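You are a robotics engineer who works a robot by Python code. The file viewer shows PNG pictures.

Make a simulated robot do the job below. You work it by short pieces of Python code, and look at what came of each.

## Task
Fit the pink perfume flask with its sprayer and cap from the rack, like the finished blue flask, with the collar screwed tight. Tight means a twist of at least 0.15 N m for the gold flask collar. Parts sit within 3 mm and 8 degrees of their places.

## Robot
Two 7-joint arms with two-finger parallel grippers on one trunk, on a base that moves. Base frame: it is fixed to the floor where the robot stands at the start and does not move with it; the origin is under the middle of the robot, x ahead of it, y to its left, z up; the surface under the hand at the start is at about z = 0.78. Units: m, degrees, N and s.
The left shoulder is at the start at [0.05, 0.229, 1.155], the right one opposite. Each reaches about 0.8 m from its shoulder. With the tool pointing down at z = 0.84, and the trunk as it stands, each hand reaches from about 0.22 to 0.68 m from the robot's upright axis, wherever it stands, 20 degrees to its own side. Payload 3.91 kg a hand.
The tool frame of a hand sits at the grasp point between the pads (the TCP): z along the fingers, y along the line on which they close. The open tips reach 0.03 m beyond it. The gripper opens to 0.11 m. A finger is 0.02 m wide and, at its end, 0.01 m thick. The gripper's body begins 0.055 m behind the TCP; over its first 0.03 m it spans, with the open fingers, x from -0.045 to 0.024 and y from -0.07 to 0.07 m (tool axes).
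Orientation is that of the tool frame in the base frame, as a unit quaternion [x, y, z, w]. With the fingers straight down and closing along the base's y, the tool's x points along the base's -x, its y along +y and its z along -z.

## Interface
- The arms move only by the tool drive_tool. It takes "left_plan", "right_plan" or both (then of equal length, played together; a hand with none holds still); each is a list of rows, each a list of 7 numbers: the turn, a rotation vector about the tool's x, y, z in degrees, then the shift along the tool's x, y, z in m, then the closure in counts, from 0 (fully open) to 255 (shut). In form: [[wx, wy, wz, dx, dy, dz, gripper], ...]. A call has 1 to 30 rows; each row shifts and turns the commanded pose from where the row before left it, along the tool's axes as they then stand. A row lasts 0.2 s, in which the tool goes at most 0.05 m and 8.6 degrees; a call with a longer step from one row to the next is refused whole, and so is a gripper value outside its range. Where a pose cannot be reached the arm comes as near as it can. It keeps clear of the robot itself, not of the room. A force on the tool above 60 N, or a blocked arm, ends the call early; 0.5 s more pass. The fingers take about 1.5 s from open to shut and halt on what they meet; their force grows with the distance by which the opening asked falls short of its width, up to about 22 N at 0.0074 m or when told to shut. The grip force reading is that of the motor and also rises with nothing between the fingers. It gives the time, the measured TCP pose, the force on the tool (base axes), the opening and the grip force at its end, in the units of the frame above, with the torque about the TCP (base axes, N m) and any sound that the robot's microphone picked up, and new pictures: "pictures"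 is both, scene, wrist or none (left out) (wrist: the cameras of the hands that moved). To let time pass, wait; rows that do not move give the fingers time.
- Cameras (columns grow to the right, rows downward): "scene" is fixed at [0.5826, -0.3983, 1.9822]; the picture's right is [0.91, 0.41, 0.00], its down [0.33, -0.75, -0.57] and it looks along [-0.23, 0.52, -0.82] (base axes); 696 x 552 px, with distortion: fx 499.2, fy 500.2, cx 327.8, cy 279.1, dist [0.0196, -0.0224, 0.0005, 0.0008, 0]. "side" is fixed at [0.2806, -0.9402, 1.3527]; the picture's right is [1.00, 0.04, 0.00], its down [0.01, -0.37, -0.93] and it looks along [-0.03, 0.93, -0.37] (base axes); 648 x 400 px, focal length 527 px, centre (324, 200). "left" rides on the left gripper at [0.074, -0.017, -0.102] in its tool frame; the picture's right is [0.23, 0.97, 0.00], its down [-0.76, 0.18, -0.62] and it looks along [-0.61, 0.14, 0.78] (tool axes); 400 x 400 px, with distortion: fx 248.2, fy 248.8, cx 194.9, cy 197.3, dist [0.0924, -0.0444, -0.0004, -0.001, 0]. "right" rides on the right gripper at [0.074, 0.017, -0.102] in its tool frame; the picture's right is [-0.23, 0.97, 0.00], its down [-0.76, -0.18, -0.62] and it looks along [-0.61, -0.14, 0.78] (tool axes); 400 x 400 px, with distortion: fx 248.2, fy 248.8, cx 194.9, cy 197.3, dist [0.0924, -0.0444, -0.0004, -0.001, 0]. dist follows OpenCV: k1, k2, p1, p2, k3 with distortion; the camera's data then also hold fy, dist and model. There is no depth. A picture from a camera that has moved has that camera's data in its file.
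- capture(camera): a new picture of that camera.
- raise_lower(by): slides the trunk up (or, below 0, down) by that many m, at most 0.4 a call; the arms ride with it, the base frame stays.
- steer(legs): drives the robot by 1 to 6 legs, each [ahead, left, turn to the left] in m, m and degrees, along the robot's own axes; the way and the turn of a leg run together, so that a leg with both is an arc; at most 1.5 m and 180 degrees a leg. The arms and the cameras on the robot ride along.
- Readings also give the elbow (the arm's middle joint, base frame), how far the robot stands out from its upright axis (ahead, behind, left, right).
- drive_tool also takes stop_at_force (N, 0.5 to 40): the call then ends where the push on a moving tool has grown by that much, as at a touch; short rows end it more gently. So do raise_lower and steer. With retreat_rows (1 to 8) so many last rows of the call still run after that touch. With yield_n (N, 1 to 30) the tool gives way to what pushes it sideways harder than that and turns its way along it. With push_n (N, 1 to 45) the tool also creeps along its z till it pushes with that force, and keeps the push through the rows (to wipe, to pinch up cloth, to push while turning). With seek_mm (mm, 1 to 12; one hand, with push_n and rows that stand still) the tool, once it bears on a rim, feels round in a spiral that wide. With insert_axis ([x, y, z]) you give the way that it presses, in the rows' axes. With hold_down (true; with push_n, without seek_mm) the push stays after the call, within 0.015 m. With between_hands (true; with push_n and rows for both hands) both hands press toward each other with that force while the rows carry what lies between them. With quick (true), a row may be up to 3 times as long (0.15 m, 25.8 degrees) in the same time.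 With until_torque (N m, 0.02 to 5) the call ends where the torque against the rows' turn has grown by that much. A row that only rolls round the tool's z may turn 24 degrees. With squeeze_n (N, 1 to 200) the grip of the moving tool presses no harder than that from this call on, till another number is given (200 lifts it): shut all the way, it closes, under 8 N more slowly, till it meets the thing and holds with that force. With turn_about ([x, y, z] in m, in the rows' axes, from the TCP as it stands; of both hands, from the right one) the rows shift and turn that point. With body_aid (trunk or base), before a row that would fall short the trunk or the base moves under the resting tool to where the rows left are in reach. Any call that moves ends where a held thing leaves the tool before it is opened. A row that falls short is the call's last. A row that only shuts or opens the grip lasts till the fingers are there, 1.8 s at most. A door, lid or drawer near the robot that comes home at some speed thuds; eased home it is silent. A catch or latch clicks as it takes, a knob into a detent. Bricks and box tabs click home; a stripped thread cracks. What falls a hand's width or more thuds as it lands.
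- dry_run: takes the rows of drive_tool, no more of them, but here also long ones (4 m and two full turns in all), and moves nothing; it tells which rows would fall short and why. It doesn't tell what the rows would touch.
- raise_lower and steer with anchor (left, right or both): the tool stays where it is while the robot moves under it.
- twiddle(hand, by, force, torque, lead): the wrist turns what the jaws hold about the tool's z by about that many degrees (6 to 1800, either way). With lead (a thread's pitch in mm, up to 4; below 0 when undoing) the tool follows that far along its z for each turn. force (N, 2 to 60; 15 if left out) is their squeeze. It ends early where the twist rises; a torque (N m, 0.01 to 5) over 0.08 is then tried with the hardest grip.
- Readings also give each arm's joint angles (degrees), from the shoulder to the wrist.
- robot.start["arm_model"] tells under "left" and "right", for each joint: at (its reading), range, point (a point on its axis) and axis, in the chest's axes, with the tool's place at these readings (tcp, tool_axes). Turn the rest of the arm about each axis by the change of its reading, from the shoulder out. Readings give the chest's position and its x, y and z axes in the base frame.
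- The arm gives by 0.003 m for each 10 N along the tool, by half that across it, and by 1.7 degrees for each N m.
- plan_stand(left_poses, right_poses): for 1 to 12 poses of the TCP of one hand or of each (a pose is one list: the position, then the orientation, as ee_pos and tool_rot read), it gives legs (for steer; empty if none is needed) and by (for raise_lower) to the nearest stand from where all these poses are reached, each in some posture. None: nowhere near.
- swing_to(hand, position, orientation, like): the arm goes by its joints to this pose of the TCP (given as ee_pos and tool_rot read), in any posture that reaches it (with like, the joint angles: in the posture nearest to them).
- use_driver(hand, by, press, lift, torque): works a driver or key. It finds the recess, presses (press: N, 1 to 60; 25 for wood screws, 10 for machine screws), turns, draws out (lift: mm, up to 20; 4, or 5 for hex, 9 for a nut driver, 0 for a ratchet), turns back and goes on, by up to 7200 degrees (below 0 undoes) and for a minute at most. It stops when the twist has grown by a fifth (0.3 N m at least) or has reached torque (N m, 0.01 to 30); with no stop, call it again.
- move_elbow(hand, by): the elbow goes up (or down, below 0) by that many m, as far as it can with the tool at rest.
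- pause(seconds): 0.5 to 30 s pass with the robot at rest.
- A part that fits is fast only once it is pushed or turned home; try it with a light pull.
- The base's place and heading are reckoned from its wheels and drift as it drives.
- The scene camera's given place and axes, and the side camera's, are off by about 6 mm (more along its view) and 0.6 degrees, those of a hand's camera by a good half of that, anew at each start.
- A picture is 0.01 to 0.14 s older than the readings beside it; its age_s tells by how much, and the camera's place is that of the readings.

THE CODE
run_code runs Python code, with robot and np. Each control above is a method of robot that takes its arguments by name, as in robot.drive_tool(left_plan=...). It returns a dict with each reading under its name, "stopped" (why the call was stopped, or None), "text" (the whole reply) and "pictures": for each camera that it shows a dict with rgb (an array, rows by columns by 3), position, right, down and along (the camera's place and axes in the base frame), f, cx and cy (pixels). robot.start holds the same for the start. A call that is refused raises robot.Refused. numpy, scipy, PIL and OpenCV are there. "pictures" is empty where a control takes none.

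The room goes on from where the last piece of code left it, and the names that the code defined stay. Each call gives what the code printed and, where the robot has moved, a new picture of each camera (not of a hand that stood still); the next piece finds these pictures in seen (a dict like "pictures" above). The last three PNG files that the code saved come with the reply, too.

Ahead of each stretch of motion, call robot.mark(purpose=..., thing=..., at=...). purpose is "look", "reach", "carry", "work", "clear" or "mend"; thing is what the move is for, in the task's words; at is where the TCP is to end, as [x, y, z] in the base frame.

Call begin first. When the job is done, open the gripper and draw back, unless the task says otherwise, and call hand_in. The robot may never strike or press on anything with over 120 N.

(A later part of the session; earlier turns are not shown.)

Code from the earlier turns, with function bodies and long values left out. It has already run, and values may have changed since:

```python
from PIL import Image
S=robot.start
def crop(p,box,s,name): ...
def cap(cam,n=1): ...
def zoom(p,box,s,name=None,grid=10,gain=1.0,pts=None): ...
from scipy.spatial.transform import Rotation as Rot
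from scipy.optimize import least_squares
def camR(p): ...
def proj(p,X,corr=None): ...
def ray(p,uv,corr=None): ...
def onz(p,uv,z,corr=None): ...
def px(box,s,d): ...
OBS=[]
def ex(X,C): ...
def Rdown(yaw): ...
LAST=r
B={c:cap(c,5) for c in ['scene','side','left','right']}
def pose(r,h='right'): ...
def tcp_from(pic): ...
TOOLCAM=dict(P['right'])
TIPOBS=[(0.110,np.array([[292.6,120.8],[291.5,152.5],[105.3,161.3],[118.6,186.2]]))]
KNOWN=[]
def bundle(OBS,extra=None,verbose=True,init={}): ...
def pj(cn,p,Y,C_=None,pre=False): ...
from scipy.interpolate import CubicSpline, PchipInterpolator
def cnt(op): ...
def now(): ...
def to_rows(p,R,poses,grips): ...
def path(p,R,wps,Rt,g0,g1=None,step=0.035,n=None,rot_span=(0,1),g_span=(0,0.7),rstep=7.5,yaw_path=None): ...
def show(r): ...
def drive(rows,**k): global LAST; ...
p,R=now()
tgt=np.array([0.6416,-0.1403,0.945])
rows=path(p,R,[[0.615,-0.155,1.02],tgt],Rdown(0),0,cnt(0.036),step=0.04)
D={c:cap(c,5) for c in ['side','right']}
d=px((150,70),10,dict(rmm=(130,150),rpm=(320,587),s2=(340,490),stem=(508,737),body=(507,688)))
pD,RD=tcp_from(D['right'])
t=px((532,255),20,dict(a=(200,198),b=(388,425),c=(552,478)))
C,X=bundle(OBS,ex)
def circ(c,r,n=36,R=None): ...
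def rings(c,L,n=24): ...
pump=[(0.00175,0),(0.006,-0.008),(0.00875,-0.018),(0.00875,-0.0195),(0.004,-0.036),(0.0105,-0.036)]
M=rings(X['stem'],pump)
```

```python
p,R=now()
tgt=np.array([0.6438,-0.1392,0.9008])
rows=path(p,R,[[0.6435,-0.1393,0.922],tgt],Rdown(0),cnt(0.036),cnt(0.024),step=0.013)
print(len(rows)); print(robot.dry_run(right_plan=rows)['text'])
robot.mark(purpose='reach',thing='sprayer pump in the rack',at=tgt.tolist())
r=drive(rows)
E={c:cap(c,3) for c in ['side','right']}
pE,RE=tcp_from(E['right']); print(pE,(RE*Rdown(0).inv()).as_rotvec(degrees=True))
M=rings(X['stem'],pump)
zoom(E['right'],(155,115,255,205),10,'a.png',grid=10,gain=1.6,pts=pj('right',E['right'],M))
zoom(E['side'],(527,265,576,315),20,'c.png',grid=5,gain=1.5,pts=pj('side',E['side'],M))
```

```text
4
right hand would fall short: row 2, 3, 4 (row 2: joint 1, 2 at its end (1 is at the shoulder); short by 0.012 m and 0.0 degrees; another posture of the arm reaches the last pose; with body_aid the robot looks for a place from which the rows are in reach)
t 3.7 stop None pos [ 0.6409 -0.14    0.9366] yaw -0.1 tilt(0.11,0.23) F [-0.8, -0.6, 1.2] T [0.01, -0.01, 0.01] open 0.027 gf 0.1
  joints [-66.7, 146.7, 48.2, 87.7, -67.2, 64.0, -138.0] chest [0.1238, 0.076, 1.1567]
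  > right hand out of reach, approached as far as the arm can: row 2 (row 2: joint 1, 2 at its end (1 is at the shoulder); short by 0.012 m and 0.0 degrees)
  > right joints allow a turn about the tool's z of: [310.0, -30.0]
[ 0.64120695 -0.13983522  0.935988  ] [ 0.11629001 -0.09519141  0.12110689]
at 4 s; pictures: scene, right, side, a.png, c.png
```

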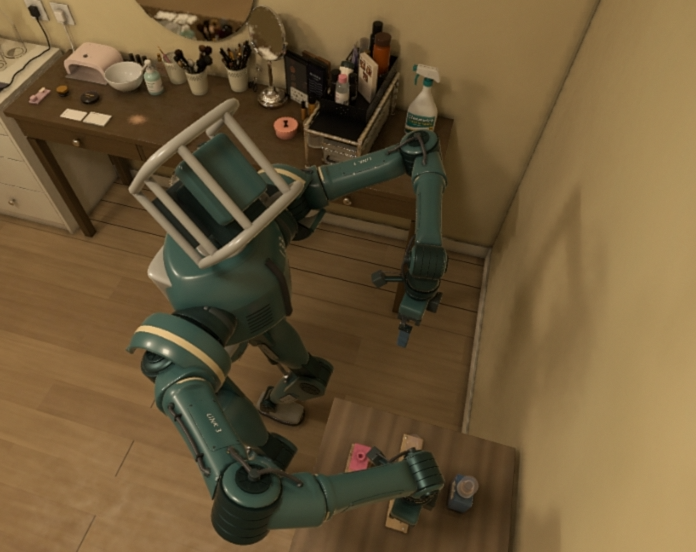

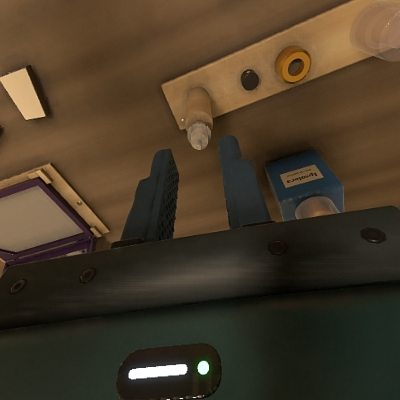

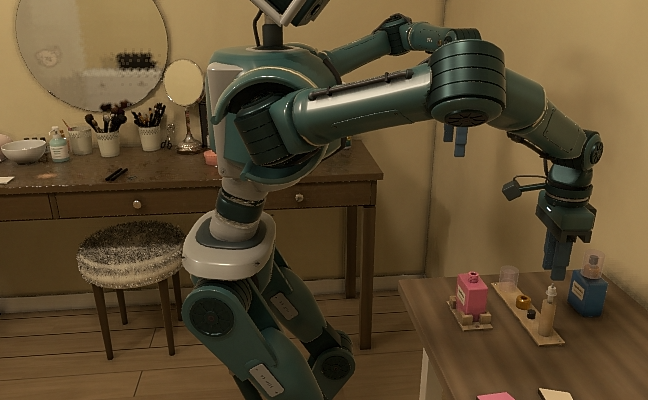

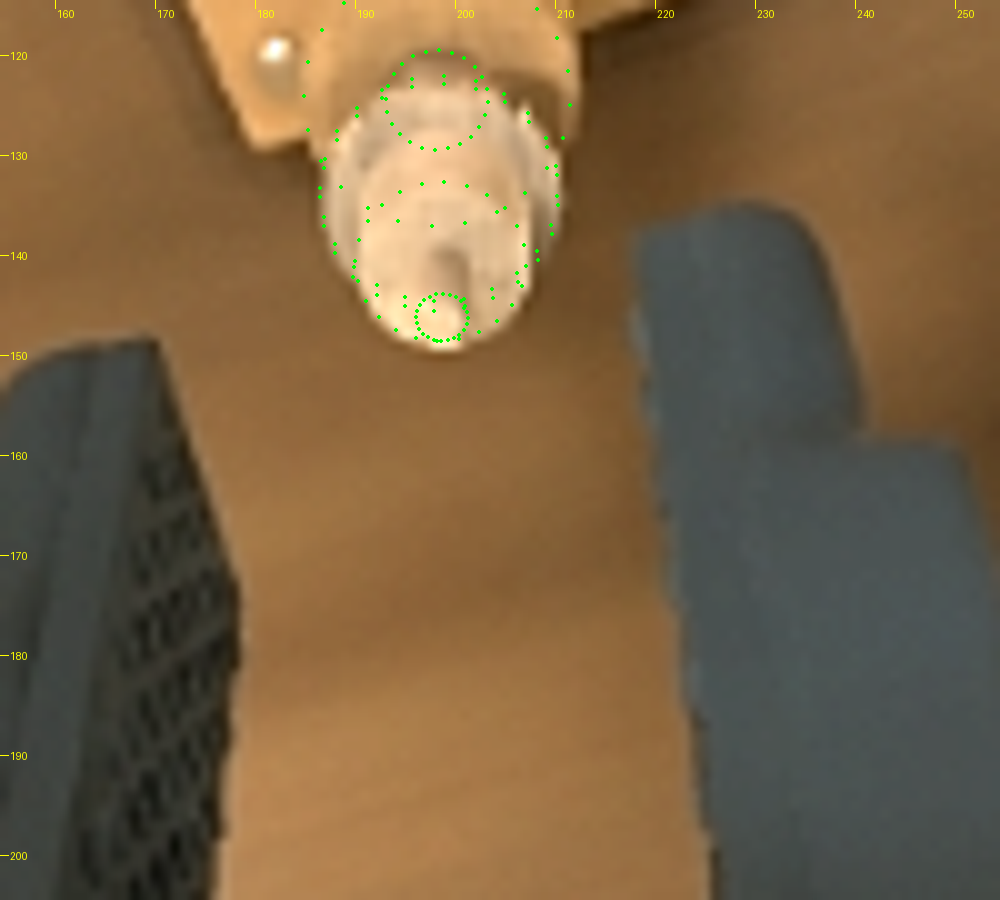

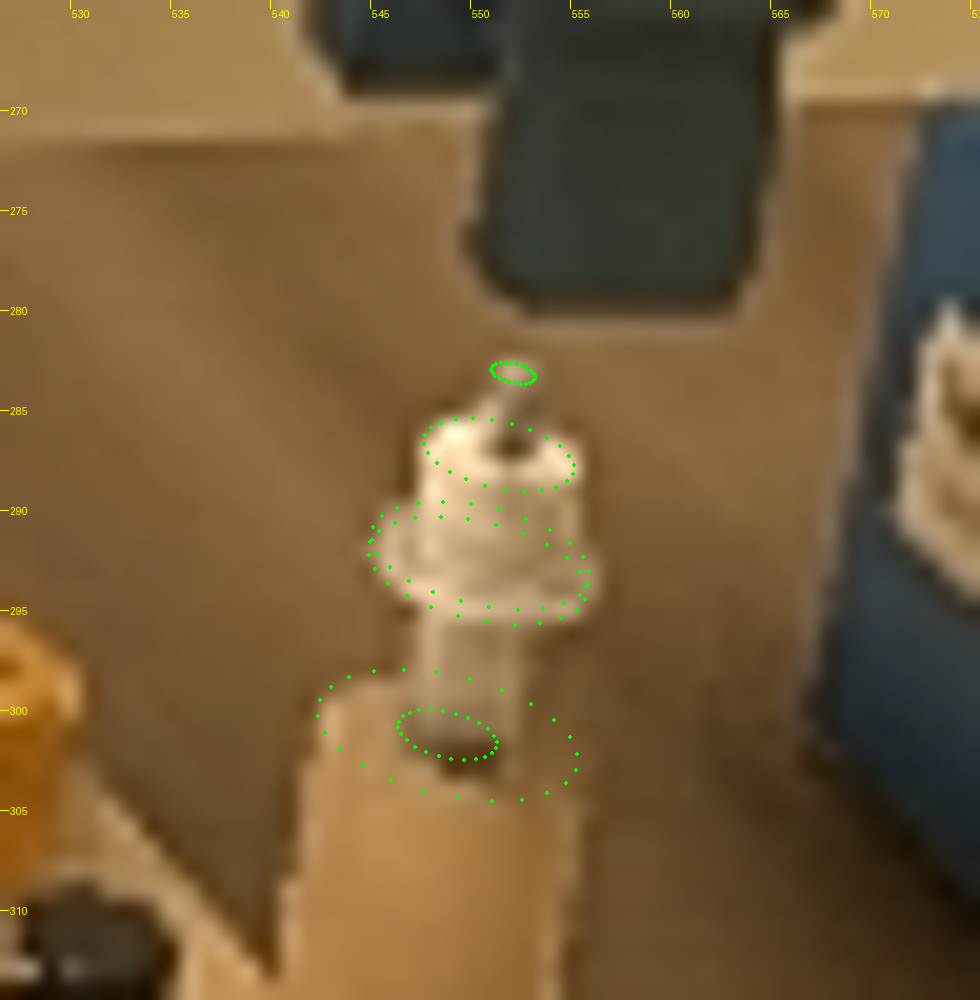

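```python
AM=S['arm_model']['right']; q0=np.array(AM['at']); RNG=np.array(AM['range'])
PT=np.array(AM['point']); AX=np.array(AM['axis']); AX/=np.linalg.norm(AX,axis=1)[:,None]
TA=np.array(AM['tool_axes']).T
def fk(q,chest=None,full=False):
    chest=np.array(LAST['chest position']) if chest is None else chest
    Rm=np.eye(3); t=np.zeros(3); pts=[]
    for i in range(7):
        pts.append(Rm@PT[i]+t)
        Ri=Rot.from_rotvec(AX[i]*np.radians(q[i]-q0[i])).as_matrix()
        t=t+Rm@(PT[i]-Ri@PT[i]); Rm=Rm@Ri
    p=Rm@np.array(AM['tcp'])+t+chest; R=Rot.from_matrix(Rm@TA)
    return (p,R,np.array(pts)+chest) if full else (p,R)
def ik(p,R,seed,w=1e-5):
    seed=np.clip(np.array(seed,float),RNG[:,0]+.01,RNG[:,1]-.01)
    def f(q):
        a,b=fk(q); return np.r_[a-p,0.2*(b*R.inv()).as_rotvec(),w*(q-seed)]
    s=least_squares(f,seed,bounds=(RNG[:,0],RNG[:,1])); return s.x,np.linalg.norm(s.fun[:6])
print(fk(LAST['right_joint angles'])[0],LAST['right_ee_pos'])
seedB=[90,35,-90,90,-70,70,-140]
for nm,pp in dict(pump=[0.644,-0.139,0.9],pumpup=[0.644,-0.139,1.0],collar=[0.633,-0.053,0.82],button=[0.637,-0.09,0.82],cap=[0.621,0.011,0.84],flask=[0.524,-0.081,0.89],flaskup=[0.524,-0.081,1.0]).items():
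    qa,ea=ik(np.array(pp),Rdown(0),LAST['right_joint angles']); qb,eb=ik(np.array(pp),Rdown(0),seedB)
    print(nm,'this',round(ea,4),'other',qb.round(0),round(eb,4),fk(qb,full=True)[2][3].round(2))
```

```text
[ 0.64054355 -0.14177806  0.93617232] [0.6409, -0.14, 0.9366]
pump this 0.0171 other [  91.   39. -104.   85.  -88.   77. -134.] 0.0 [ 0.43 -0.33  1.16]
pumpup this 0.0 other [ 101.   40. -100.   87.  -82.   88. -135.] 0.0 [ 0.42 -0.34  1.2 ]
collar this 0.0913 other [  83.   26. -107.   80.  -93.   69. -125.] 0.0 [ 0.46 -0.27  1.12]
button this 0.0749 other [  83.   31. -107.   81.  -93.   69. -129.] 0.0 [ 0.45 -0.3   1.12]
cap this 0.1118 other [  85.   18. -107.   80.  -91.   71. -117.] 0.0 [ 0.47 -0.23  1.13]
flask this 0.0024 other [  89.   43. -104.  114.  -96.   77. -108.] 0.0 [ 0.41 -0.35  1.15]
flaskup this 0.0 other [ 102.   45.  -98.  116.  -82.   87. -110.] 0.0 [ 0.4  -0.36  1.2 ]
at 4 s; pictures: none, as the robot has not moved
```

```python
def segdist(x,a,b):
    t=np.clip((x-a)@(b-a)/max((b-a)@(b-a),1e-9),0,1); return np.linalg.norm(x-a-t*(b-a))
qn=np.array(LAST['right_joint angles'])
for W in ([0.64,-0.14,1.02],[0.58,-0.2,1.03],[0.55,-0.26,1.03],[0.5,-0.3,1.03],[0.55,-0.35,1.03],[0.45,-0.35,1.03]):
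    W=np.array(W); qa,ea=ik(W,Rdown(0),qn)
    for Eend in ([0.644,-0.139,0.99],):
        Eend=np.array(Eend); best=None
        for j1 in range(40,150,15):
            qb,eb=ik(Eend,Rdown(0),[j1,40,-100,87,-82,88,-135],w=1e-5)
            if eb>1e-3: continue
            T=[fk(qa+(qb-qa)*s) for s in np.linspace(0,1,21)]
            dev=max(segdist(a,W,Eend) for a,b in T); zmin=min(a[2] for a,b in T)
            if best is None or dev<best[0]: best=(round(dev,3),round(zmin,3),qb.round(0),T[10][0].round(2),max(a[0] for a,b in T).round(2))
        print(W,qa.round(0),round(ea,4),best)
```

```text
[ 0.64 -0.14  1.02] [ -58.  146.   51.   87.  -62.   74. -140.] 0.0 (np.float64(0.363), np.float64(0.908), array([ 109.,   38., -114.,   87.,  -75.,   79., -136.]), array([ 0.52, -0.45,  0.96]), np.float64(0.64))
[ 0.58 -0.2   1.03] [ -49.  131.   47.  102.  -67.   76. -139.] 0.0 (np.float64(0.221), np.float64(0.917), array([ 109.,   38., -114.,   87.,  -75.,   79., -136.]), array([ 0.53, -0.36,  0.94]), np.float64(0.64))
[ 0.55 -0.26  1.03] [ -45.  119.   45.  107.  -72.   81. -144.] 0.0 (np.float64(0.136), np.float64(0.917), array([ 109.,   38., -114.,   87.,  -75.,   79., -136.]), array([ 0.53, -0.32,  0.93]), np.float64(0.64))
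[ 0.5  -0.3   1.03] [ -45.  103.   52.  115.  -79.   92. -146.] 0.0 (np.float64(0.091), np.float64(0.925), array([ 106.,   39., -109.,   87.,  -77.,   82., -135.]), array([ 0.53, -0.27,  0.93]), np.float64(0.64))
[ 0.55 -0.35  1.03] [ -45.  109.   46.   98.  -77.   88. -159.] 0.0 (np.float64(0.114), np.float64(0.91), array([  93.,   41.,  -90.,   87.,  -88.,   92., -134.]), array([ 0.53, -0.36,  0.92]), np.float64(0.64))
[ 0.45 -0.35  1.03] [ -53.   87.   66.  119.  -85.  103. -153.] 0.0 (np.float64(0.084), np.float64(0.928), array([ 103.,   40., -105.,   87.,  -80.,   84., -135.]), array([ 0.52, -0.25,  0.93]), np.float64(0.64))
at 4 s; pictures: none, as the robot has not moved
```

```python
W=np.array([0.52,-0.28,1.06]); Eend=np.array([0.644,-0.139,0.97])
qa,ea=ik(W,Rdown(0),qn); print(qa.round(0))
for like in ([100,40,-104,87,-82,82,-135],[90,41,-92,87,-88,88,-134]):
    qb,eb=ik(Eend,Rdown(0),like); print(qb.round(0),eb)
    for s in np.linspace(0,1,11):
        a,b,pts=fk(qa+(qb-qa)*s,full=True); print(' ',a.round(3),'tip',(a+b.apply([0,0,0.03])).round(3),'tilt',np.degrees(np.arccos(-b.apply([0,0,1])[2])).round(0),'dev',segdist(a,W,Eend).round(2),'elbow',pts[3].round(2))
p,R=now()
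rows=path(p,R,[[0.625,-0.16,0.975],W],Rdown(0),cnt(0.027),cnt(0.03),step=0.045)
print(len(rows),robot.dry_run(right_plan=rows)['text'])
print(onz(B['right'],[(110,210),(173,196),(175,235),(112,247),(154,148)],0.8,C['right']).round(3))
```

```text
[ -41.  111.   49.  111.  -73.   90. -145.]
[ 100.   40. -104.   87.  -82.   83. -135.] 2.6735660054482985e-08
  [ 0.52 -0.28  1.06] tip [ 0.52 -0.28  1.03] tilt 0.0 dev 0.0 elbow [ 0.26 -0.44  1.24]
  [ 0.509 -0.33   1.051] tip [ 0.51  -0.329  1.021] tilt 3.0 dev 0.05 elbow [ 0.23 -0.45  1.22]
  [ 0.5   -0.36   1.028] tip [ 0.501 -0.355  0.998] tilt 9.0 dev 0.09 elbow [ 0.2  -0.46  1.19]
  [ 0.499 -0.364  0.996] tip [ 0.501 -0.357  0.967] tilt 15.0 dev 0.11 elbow [ 0.19 -0.46  1.16]
  [ 0.51  -0.345  0.964] tip [ 0.511 -0.335  0.936] tilt 21.0 dev 0.12 elbow [ 0.2  -0.46  1.12]
  [ 0.53  -0.307  0.939] tip [ 0.531 -0.294  0.912] tilt 26.0 dev 0.12 elbow [ 0.23 -0.45  1.09]
  [ 0.554 -0.258  0.925] tip [ 0.554 -0.244  0.899] tilt 28.0 dev 0.11 elbow [ 0.27 -0.44  1.07]
  [ 0.578 -0.208  0.923] tip [ 0.576 -0.194  0.896] tilt 27.0 dev 0.08 elbow [ 0.32 -0.42  1.08]
  [ 0.599 -0.166  0.93 ] tip [ 0.596 -0.155  0.902] tilt 22.0 dev 0.06 elbow [ 0.36 -0.39  1.1 ]
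  [ 0.62  -0.141  0.945] tip [ 0.618 -0.135  0.915] tilt 13.0 dev 0.03 elbow [ 0.4  -0.37  1.14]
  [ 0.644 -0.139  0.97 ] tip [ 0.644 -0.139  0.94 ] tilt 0.0 dev 0.0 elbow [ 0.42 -0.34  1.2 ]
[  92.   41.  -92.   87.  -89.   89. -134.] 5.026268470614478e-08
  [ 0.52 -0.28  1.06] tip [ 0.52 -0.28  1.03] tilt 0.0 dev 0.0 elbow [ 0.26 -0.44  1.24]
  [ 0.51  -0.332  1.053] tip [ 0.511 -0.33   1.023] tilt 3.0 dev 0.05 elbow [ 0.23 -0.45  1.22]
  [ 0.5   -0.364  1.032] tip [ 0.501 -0.36   1.002] tilt 7.0 dev 0.09 elbow [ 0.2  -0.46  1.19]
  [ 0.498 -0.373  1.002] tip [ 0.499 -0.367  0.973] tilt 12.0 dev 0.11 elbow [ 0.19 -0.46  1.16]
  [ 0.506 -0.36   0.97 ] tip [ 0.508 -0.351  0.941] tilt 18.0 dev 0.12 elbow [ 0.2  -0.46  1.12]
  [ 0.525 -0.329  0.944] tip [ 0.526 -0.317  0.916] tilt 22.0 dev 0.12 elbow [ 0.23 -0.45  1.09]
  [ 0.55  -0.284  0.928] tip [ 0.549 -0.272  0.9  ] tilt 24.0 dev 0.11 elbow [ 0.26 -0.44  1.07]
  [ 0.575 -0.235  0.924] tip [ 0.573 -0.223  0.896] tilt 24.0 dev 0.09 elbow [ 0.31 -0.42  1.07]
  [ 0.599 -0.189  0.93 ] tip [ 0.597 -0.18   0.902] tilt 19.0 dev 0.07 elbow [ 0.35 -0.4   1.08]
  [ 0.621 -0.156  0.945] tip [ 0.619 -0.15   0.916] tilt 11.0 dev 0.03 elbow [ 0.39 -0.37  1.12]
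  [ 0.644 -0.139  0.97 ] tip [ 0.644 -0.139  0.94 ] tilt 0.0 dev 0.0 elbow [ 0.42 -0.34  1.16]
7 every row is in reach
[[ 0.809 -0.482  0.8  ]
 [ 0.801 -0.319  0.8  ]
 [ 0.931 -0.351  0.8  ]
 [ 0.938 -0.536  0.8  ]
 [ 0.672 -0.322  0.8  ]]
at 4 s; pictures: scene, side
```

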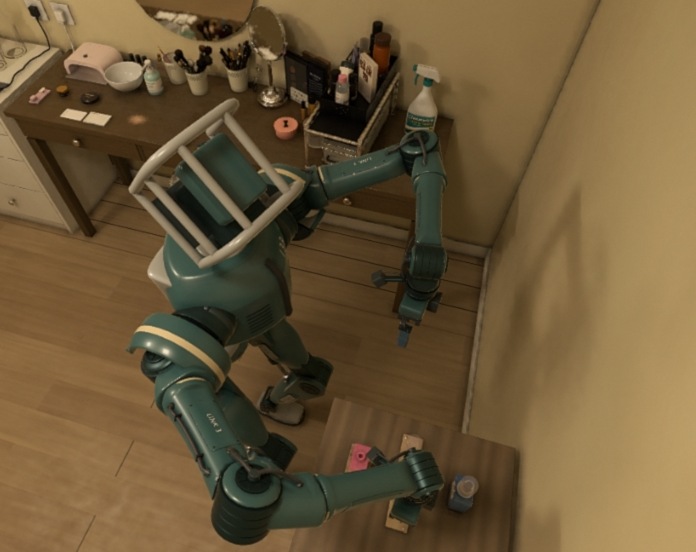

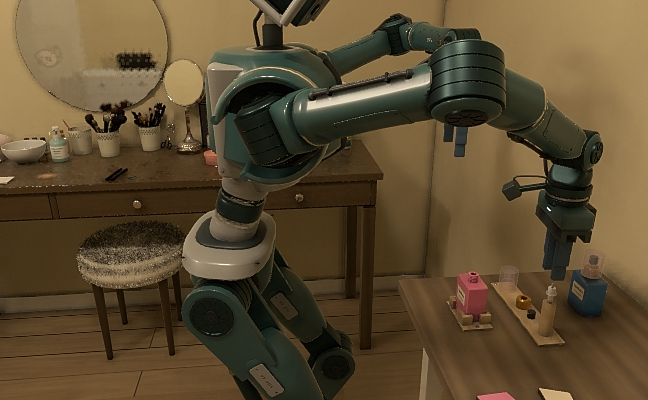

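```python
Eend=np.array([0.644,-0.139,0.975])
robot.mark(purpose='mend',thing='arm posture, to reach the sprayer pump',at=Eend.tolist())
r=drive(rows)
try:
    LAST=robot.swing_to(hand='right',position=Eend.tolist(),orientation=Rdown(0).as_quat().tolist(),like=[96,40,-98,87,-85,86,-135]); show(LAST)
except robot.Refused as e: print('refused',e)
F={c:cap(c,3) for c in ['side','right']}
pF,RF=tcp_from(F['right']); print(pF,(RF*Rdown(0).inv()).as_rotvec(degrees=True))
zoom(F['right'],(160,50,260,150),10,'a.png',grid=10,gain=1.4,pts=pj('right',F['right'],M))
```

```text
t 5.5 stop None pos [ 0.5197 -0.2812  1.0584] yaw 0.0 tilt(0.00,0.23) F [0.4, -0.7, 0.1] T [0.01, 0.04, 0.03] open 0.0301 gf 0.1
  joints [-34.3, 112.6, 40.8, 110.5, -71.1, 87.4, -145.9] chest [0.1234, 0.0767, 1.1545]
  > right joints allow a turn about the tool's z of: [340.0, -20.0]
t 10.3 stop None pos [ 0.6442 -0.1407  0.976 ] yaw 0.2 tilt(0.12,-0.23) F [0.1, -0.2, -0.1] T [0.02, -0.01, 0.0] open 0.0301 gf 0.1
  joints [95.7, 40.8, -96.6, 87.0, -85.7, 87.4, -134.3] chest [0.1234, 0.0768, 1.1543]
[ 0.64408631 -0.13919909  0.97508955] [-0.12750328 -0.11679866  0.25477341]
at 10 s; pictures: scene, right, side, a.png
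```

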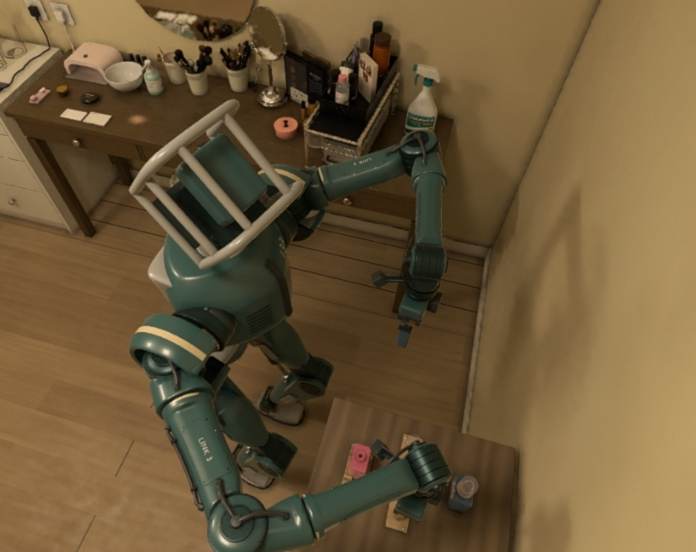

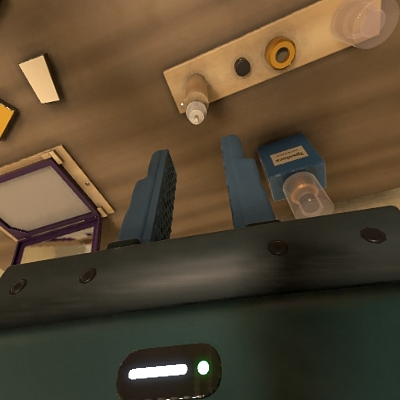

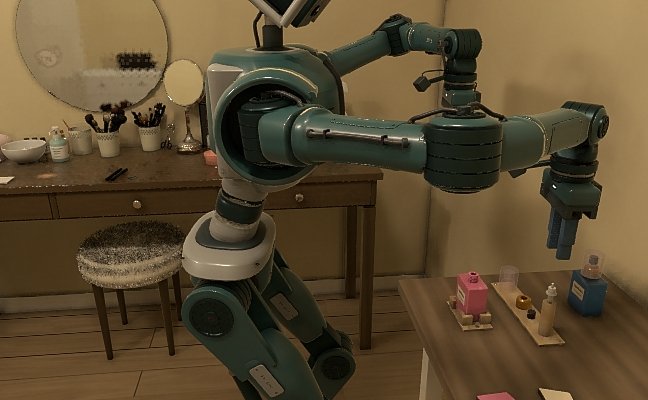

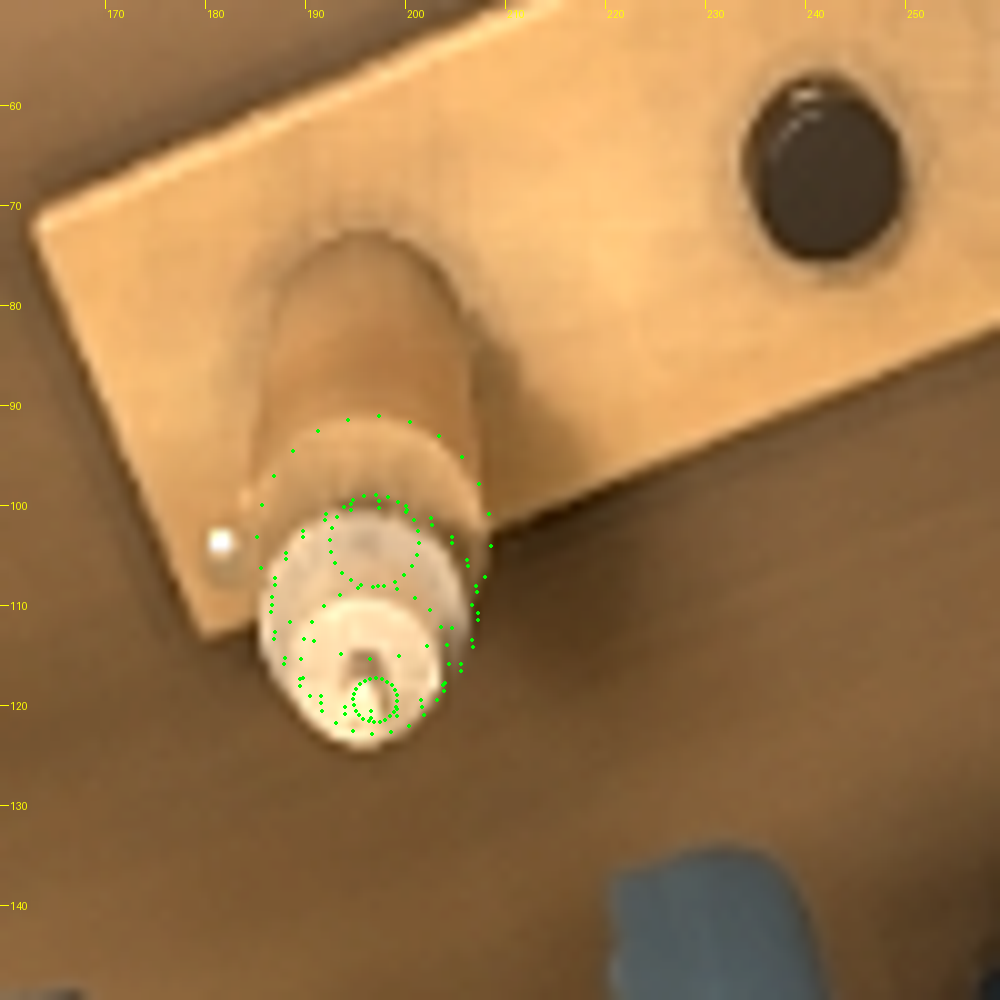

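```python
def go(wps,Rt,g0,g1=None,kw={},**k):
    p,R=now(); rows=path(p,R,wps,Rt,g0,g1,**k)
    t=robot.dry_run(right_plan=rows)['text']
    if 'every row is in reach' not in t: raise RuntimeError(t)
    return drive(rows,**kw)
def look(n=3):
    Q={c:cap(c,n) for c in ['side','right']}
    p,R=tcp_from(Q['right']); Q['p']=p; Q['R']=R
    x=R.apply([-1,0,0]); z=R.apply([0,0,1])
    print('settled',p.round(4),'yaw %.2f tilt %.2f %.2f'%(np.degrees(np.arctan2(x[1],x[0])),np.degrees(z[0]),np.degrees(z[1])))
    return Q
tgt=np.array([0.6442,-0.1396,0.9010])
robot.mark(purpose='reach',thing='sprayer pump in the rack',at=tgt.tolist())
r=go([tgt],Rdown(0),cnt(0.03),cnt(0.024),step=0.018)
G=look()
zoom(G['right'],(155,115,255,205),10,'a.png',grid=10,gain=1.6,pts=pj('right',G['right'],M))
zoom(G['side'],(527,265,576,315),20,'c.png',grid=5,gain=1.5,pts=pj('side',G['side'],M))
```

```text
t 12.1 stop None pos [ 0.6444 -0.1408  0.9018] yaw -0.2 tilt(-0.34,0.34) F [-0.3, 0.6, 0.9] T [-0.02, 0.02, -0.01] open 0.024 gf 0.1
  joints [88.2, 40.0, -98.8, 85.2, -90.2, 80.0, -134.3] chest [0.1233, 0.0767, 1.1543]
  > right joints allow a turn about the tool's z of: [300.0, -30.0]
settled [ 0.6435 -0.1403  0.901 ] yaw -0.26 tilt -0.28 0.18
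at 12 s; pictures: scene, right, side, a.png, c.png
```

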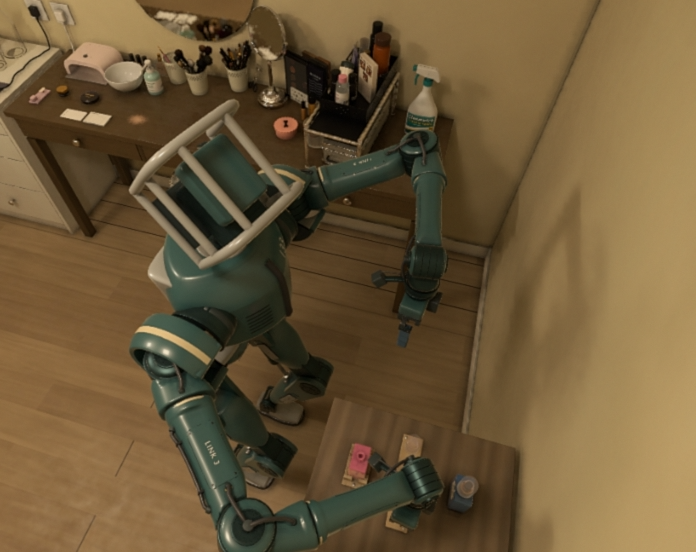

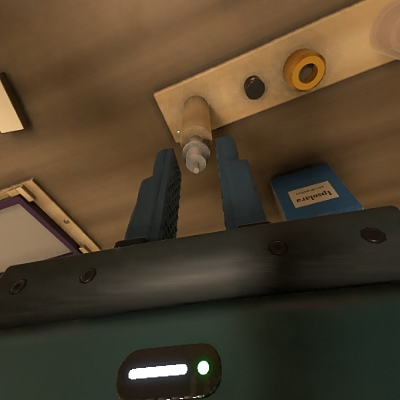

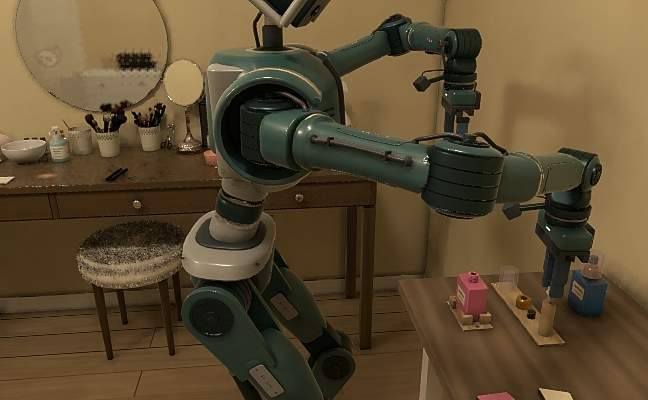

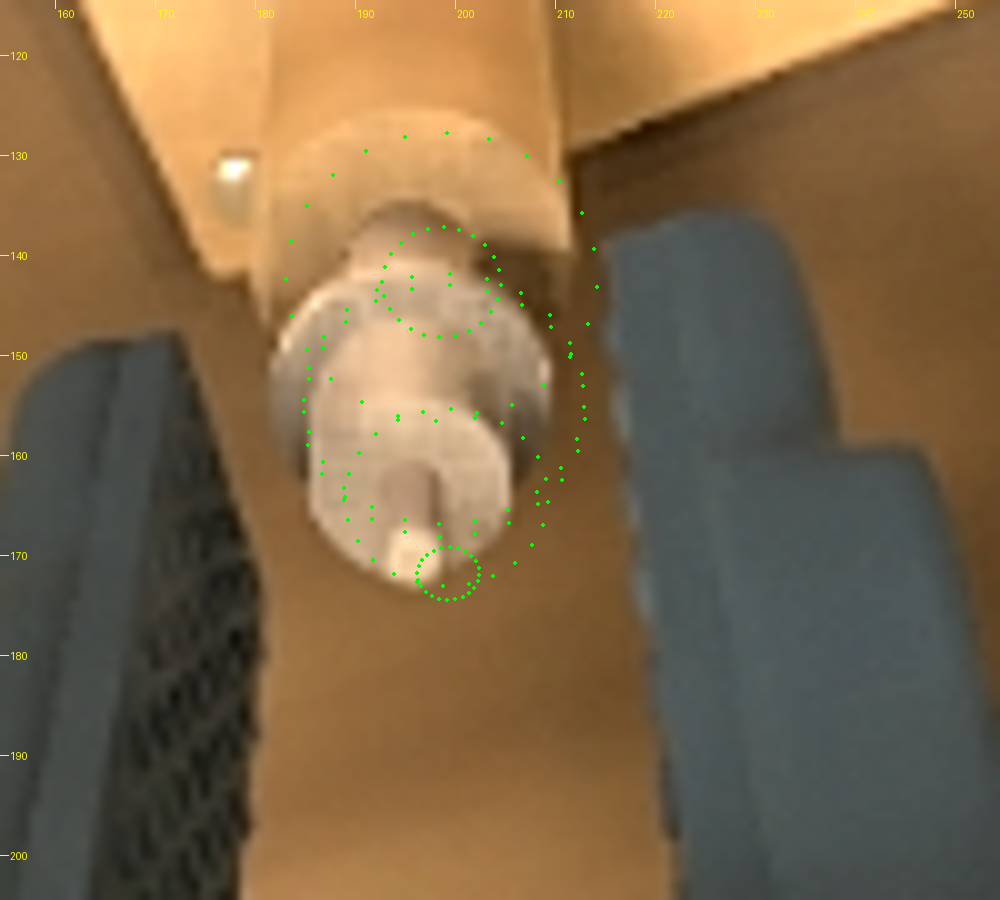

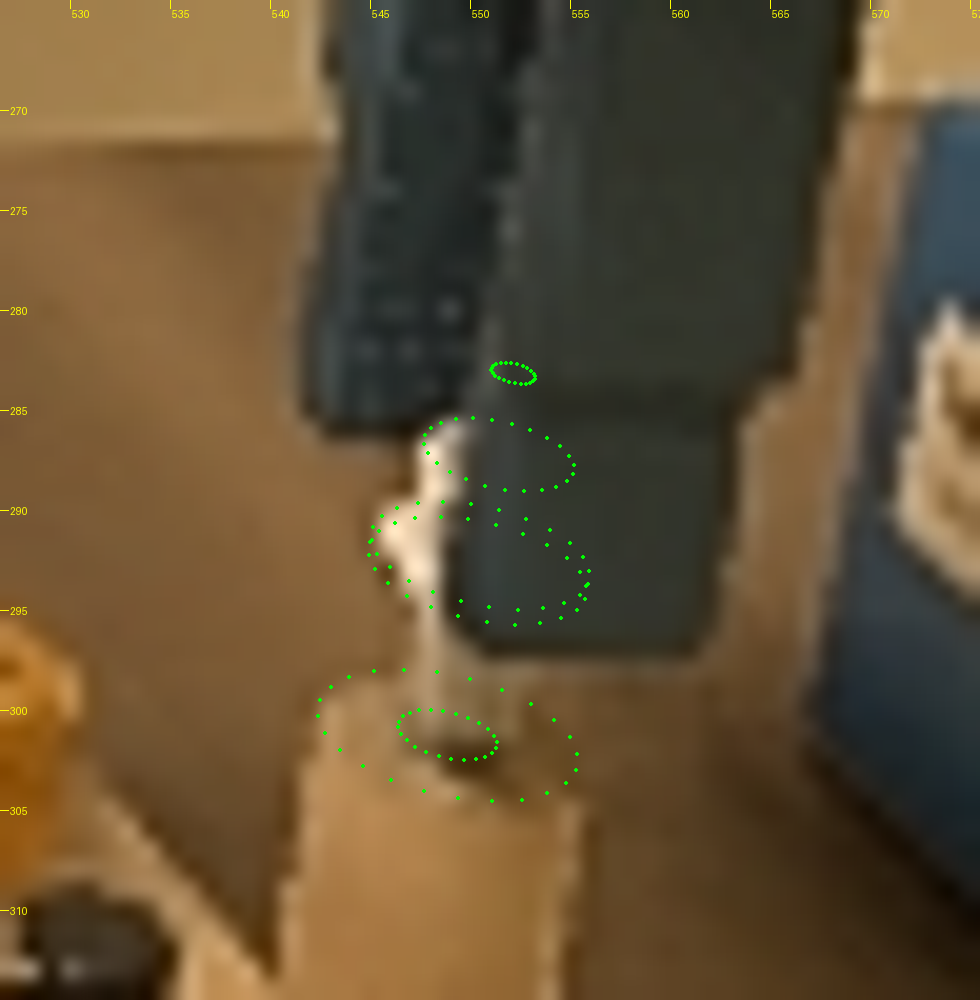

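```python
def finger_pts(op,n=8):
    L=[]
    for s in(1,-1):
        y0=s*(op/2+0.0006); y1=s*(op/2+0.009)
        for y,z in((y0,0.03),(y1,0.029)):
            L+= [[x,y,z] for x in np.linspace(-0.01,0.01,n)]
        for x in(-0.01,0.01):
            L+= [[x,y0,z] for z in np.linspace(0.012,0.03,n)]
    return np.array(L)
ims=[]
for Q,op in((D,0.0361),(E,0.027),(F,0.03),(G,0.024)):
    p,R=tcp_from(Q['right']); uv=pj('side',Q['side'],p+R.apply(finger_pts(op))); c=uv.mean(0).round().astype(int)
    ims.append(zoom(Q['side'],(c[0]-18,c[1]-18,c[0]+18,c[1]+18),16,None,grid=5,gain=1.8,pts=uv))
def tile(ims,name,cols=2):
    w=max(i.width for i in ims);h=max(i.height for i in ims)
    T=Image.new('RGB',(w*cols,h*((len(ims)+cols-1)//cols)))
    for k,i in enumerate(ims): T.paste(i,((k%cols)*w,(k//cols)*h))
    T.save(name)
tile(ims,'a.png')
uv=px((155,115),10,dict(a=(414,557)))['a']
for z in(0.012,0.013,0.014,0.015,0.016): print(z,onz(TOOLCAM,[uv],z,C['right']).round(4))
zoom(G['right'],(140,35,340,150),6,'b.png',grid=10,gain=1.3,pts=pj('right',G['right'],np.array([X[k] for k in['rmm','rpm','s2','button','collar']])))
```

```text
0.012 [[ 0.0025 -0.0002  0.012 ]]
0.013 [[ 0.0019 -0.0004  0.013 ]]
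0.014 [[ 0.0013 -0.0005  0.014 ]]
0.015 [[ 0.0007 -0.0007  0.015 ]]
0.016 [[ 0.0001 -0.0008  0.016 ]]
at 12 s; pictures: a.png, b.png
```

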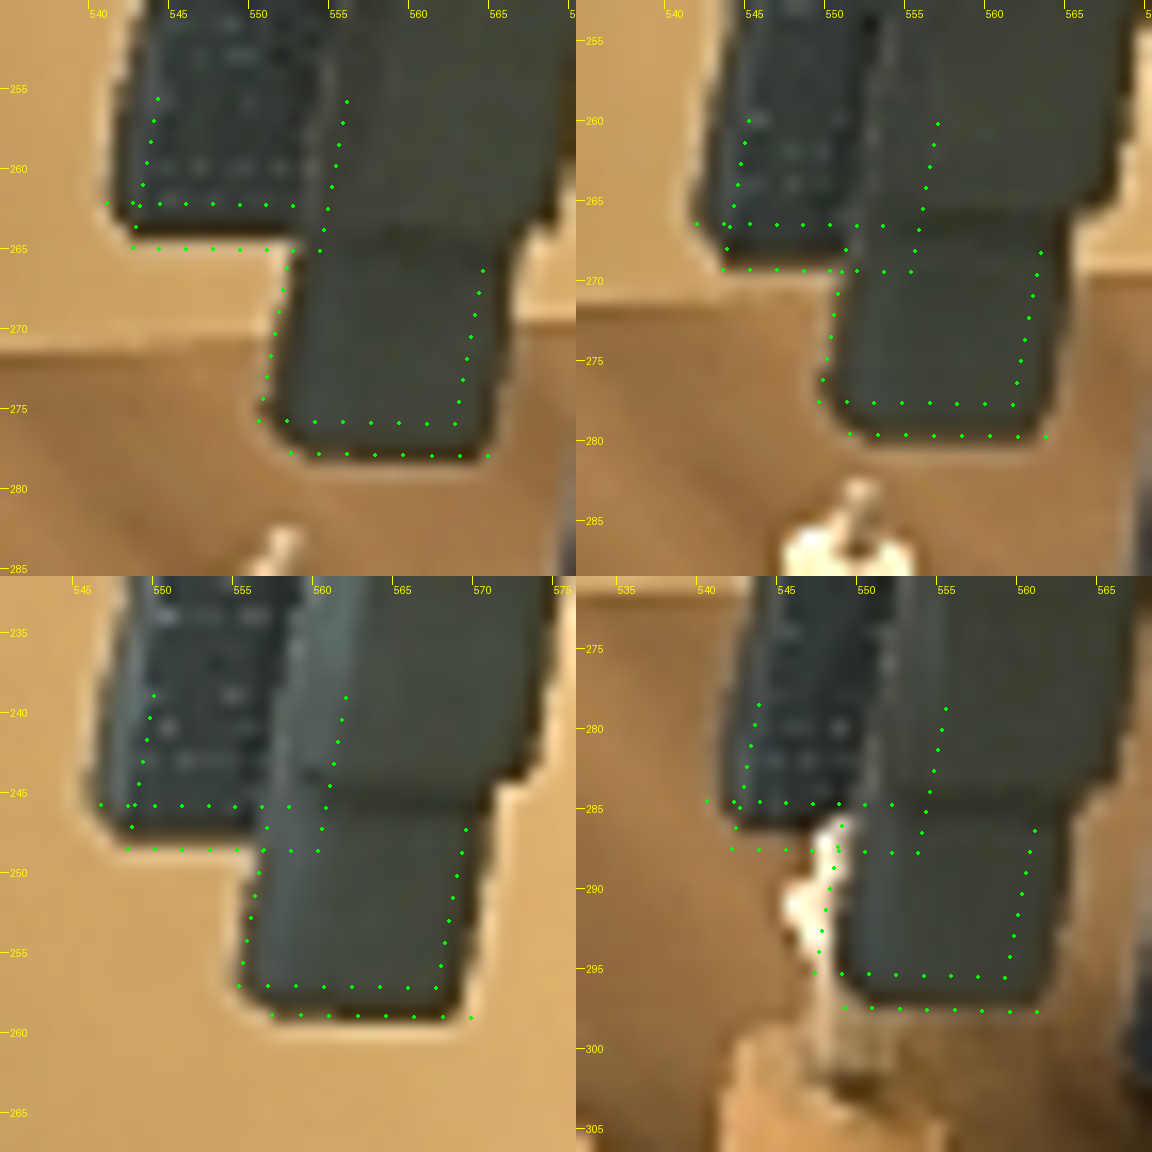

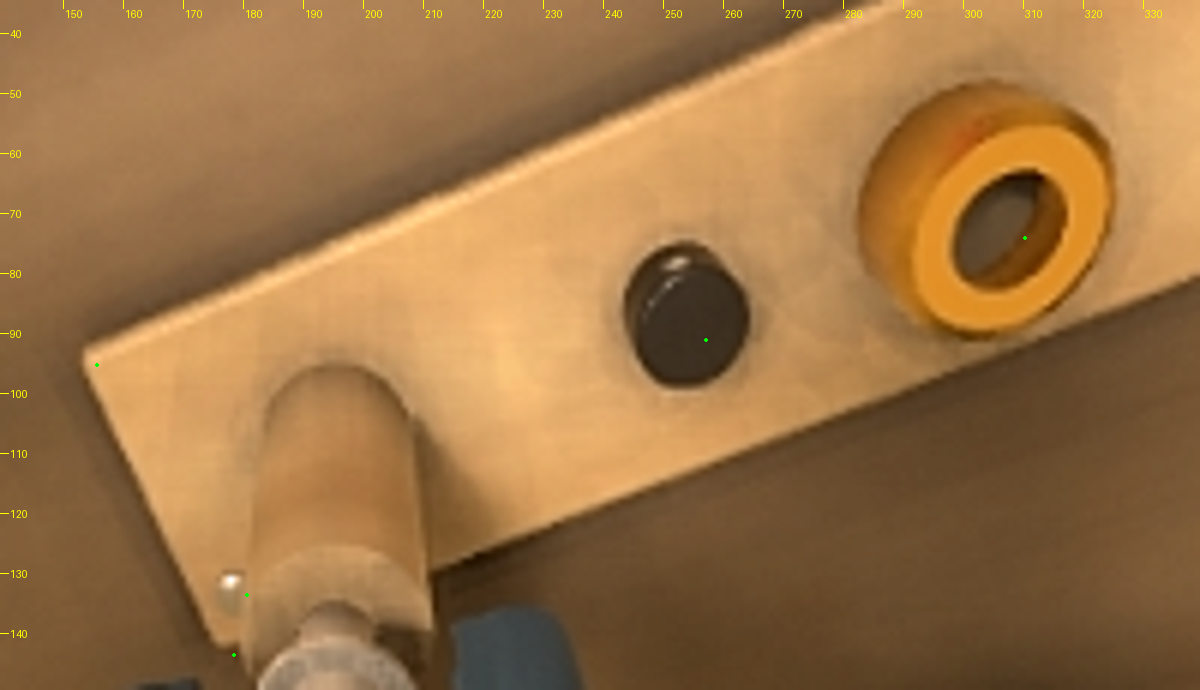

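```python
r=drive([[0,0,0,0,0,0,255]],squeeze_n=15)
if 0.008<r['right_opening']<0.0135:
    H0=look(2)
    p,R=now()
    tgt=np.array([0.5242,-0.0810,1.005])
    robot.mark(purpose='carry',thing='sprayer pump into the pink flask',at=[0.524,-0.081,0.904])
    rows=[]
    up=[p+[0,0,dz] for dz in(0.006,0.02,0.04,0.062,0.084)]
    arc=[p+[-0.008,0.004,0.101],p+[-0.03,0.015,0.110],p+[-0.06,0.029,0.112],p+[-0.088,0.043,0.110],tgt+[0.011,-0.005,0.003],tgt+[0.002,-0.001,0.001],tgt]
    Q=[R]*5+[Rdown(0)]*7
    rows=to_rows(p,R,list(zip(up+arc,Q)),[255]*12)
    t=robot.dry_run(right_plan=rows)['text']; print(t)
    if 'every row' in t:
        r=drive(rows)
        H=look(5)
        zoom(H['right'],(140,50,260,190),8,'a.png',grid=10,gain=1.5)
        zoom(H['side'],(450,205,505,295),12,'b.png',grid=5,gain=1.4)
```

```text
t 13.4 stop None pos [ 0.6445 -0.1409  0.902 ] yaw -0.2 tilt(-0.34,0.34) F [0.5, -0.6, 0.1] T [0.0, -0.02, 0.03] open 0.0113 gf 13.1
  joints [88.2, 40.0, -98.8, 85.2, -90.2, 80.0, -134.3] chest [0.1233, 0.0767, 1.1543]
  > right joints allow a turn about the tool's z of: [300.0, -30.0]
settled [ 0.6435 -0.1404  0.9011] yaw -0.26 tilt -0.27 0.17
every row is in reach
t 16.2 stop None pos [ 0.523  -0.0798  1.0047] yaw 0.0 tilt(0.00,0.00) F [-0.3, 0.3, -0.2] T [-0.02, -0.03, -0.01] open 0.0113 gf 12.5
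  joints [98.9, 44.7, -93.1, 115.5, -83.0, 90.1, -109.2] chest [0.1238, 0.0756, 1.1566]
  > right joints allow a turn about the tool's z of: [280.0, -60.0]
settled [ 0.5248 -0.0791  1.0059] yaw 0.10 tilt -0.06 -0.03
at 16 s; pictures: scene, right, side, a.png, b.png
```

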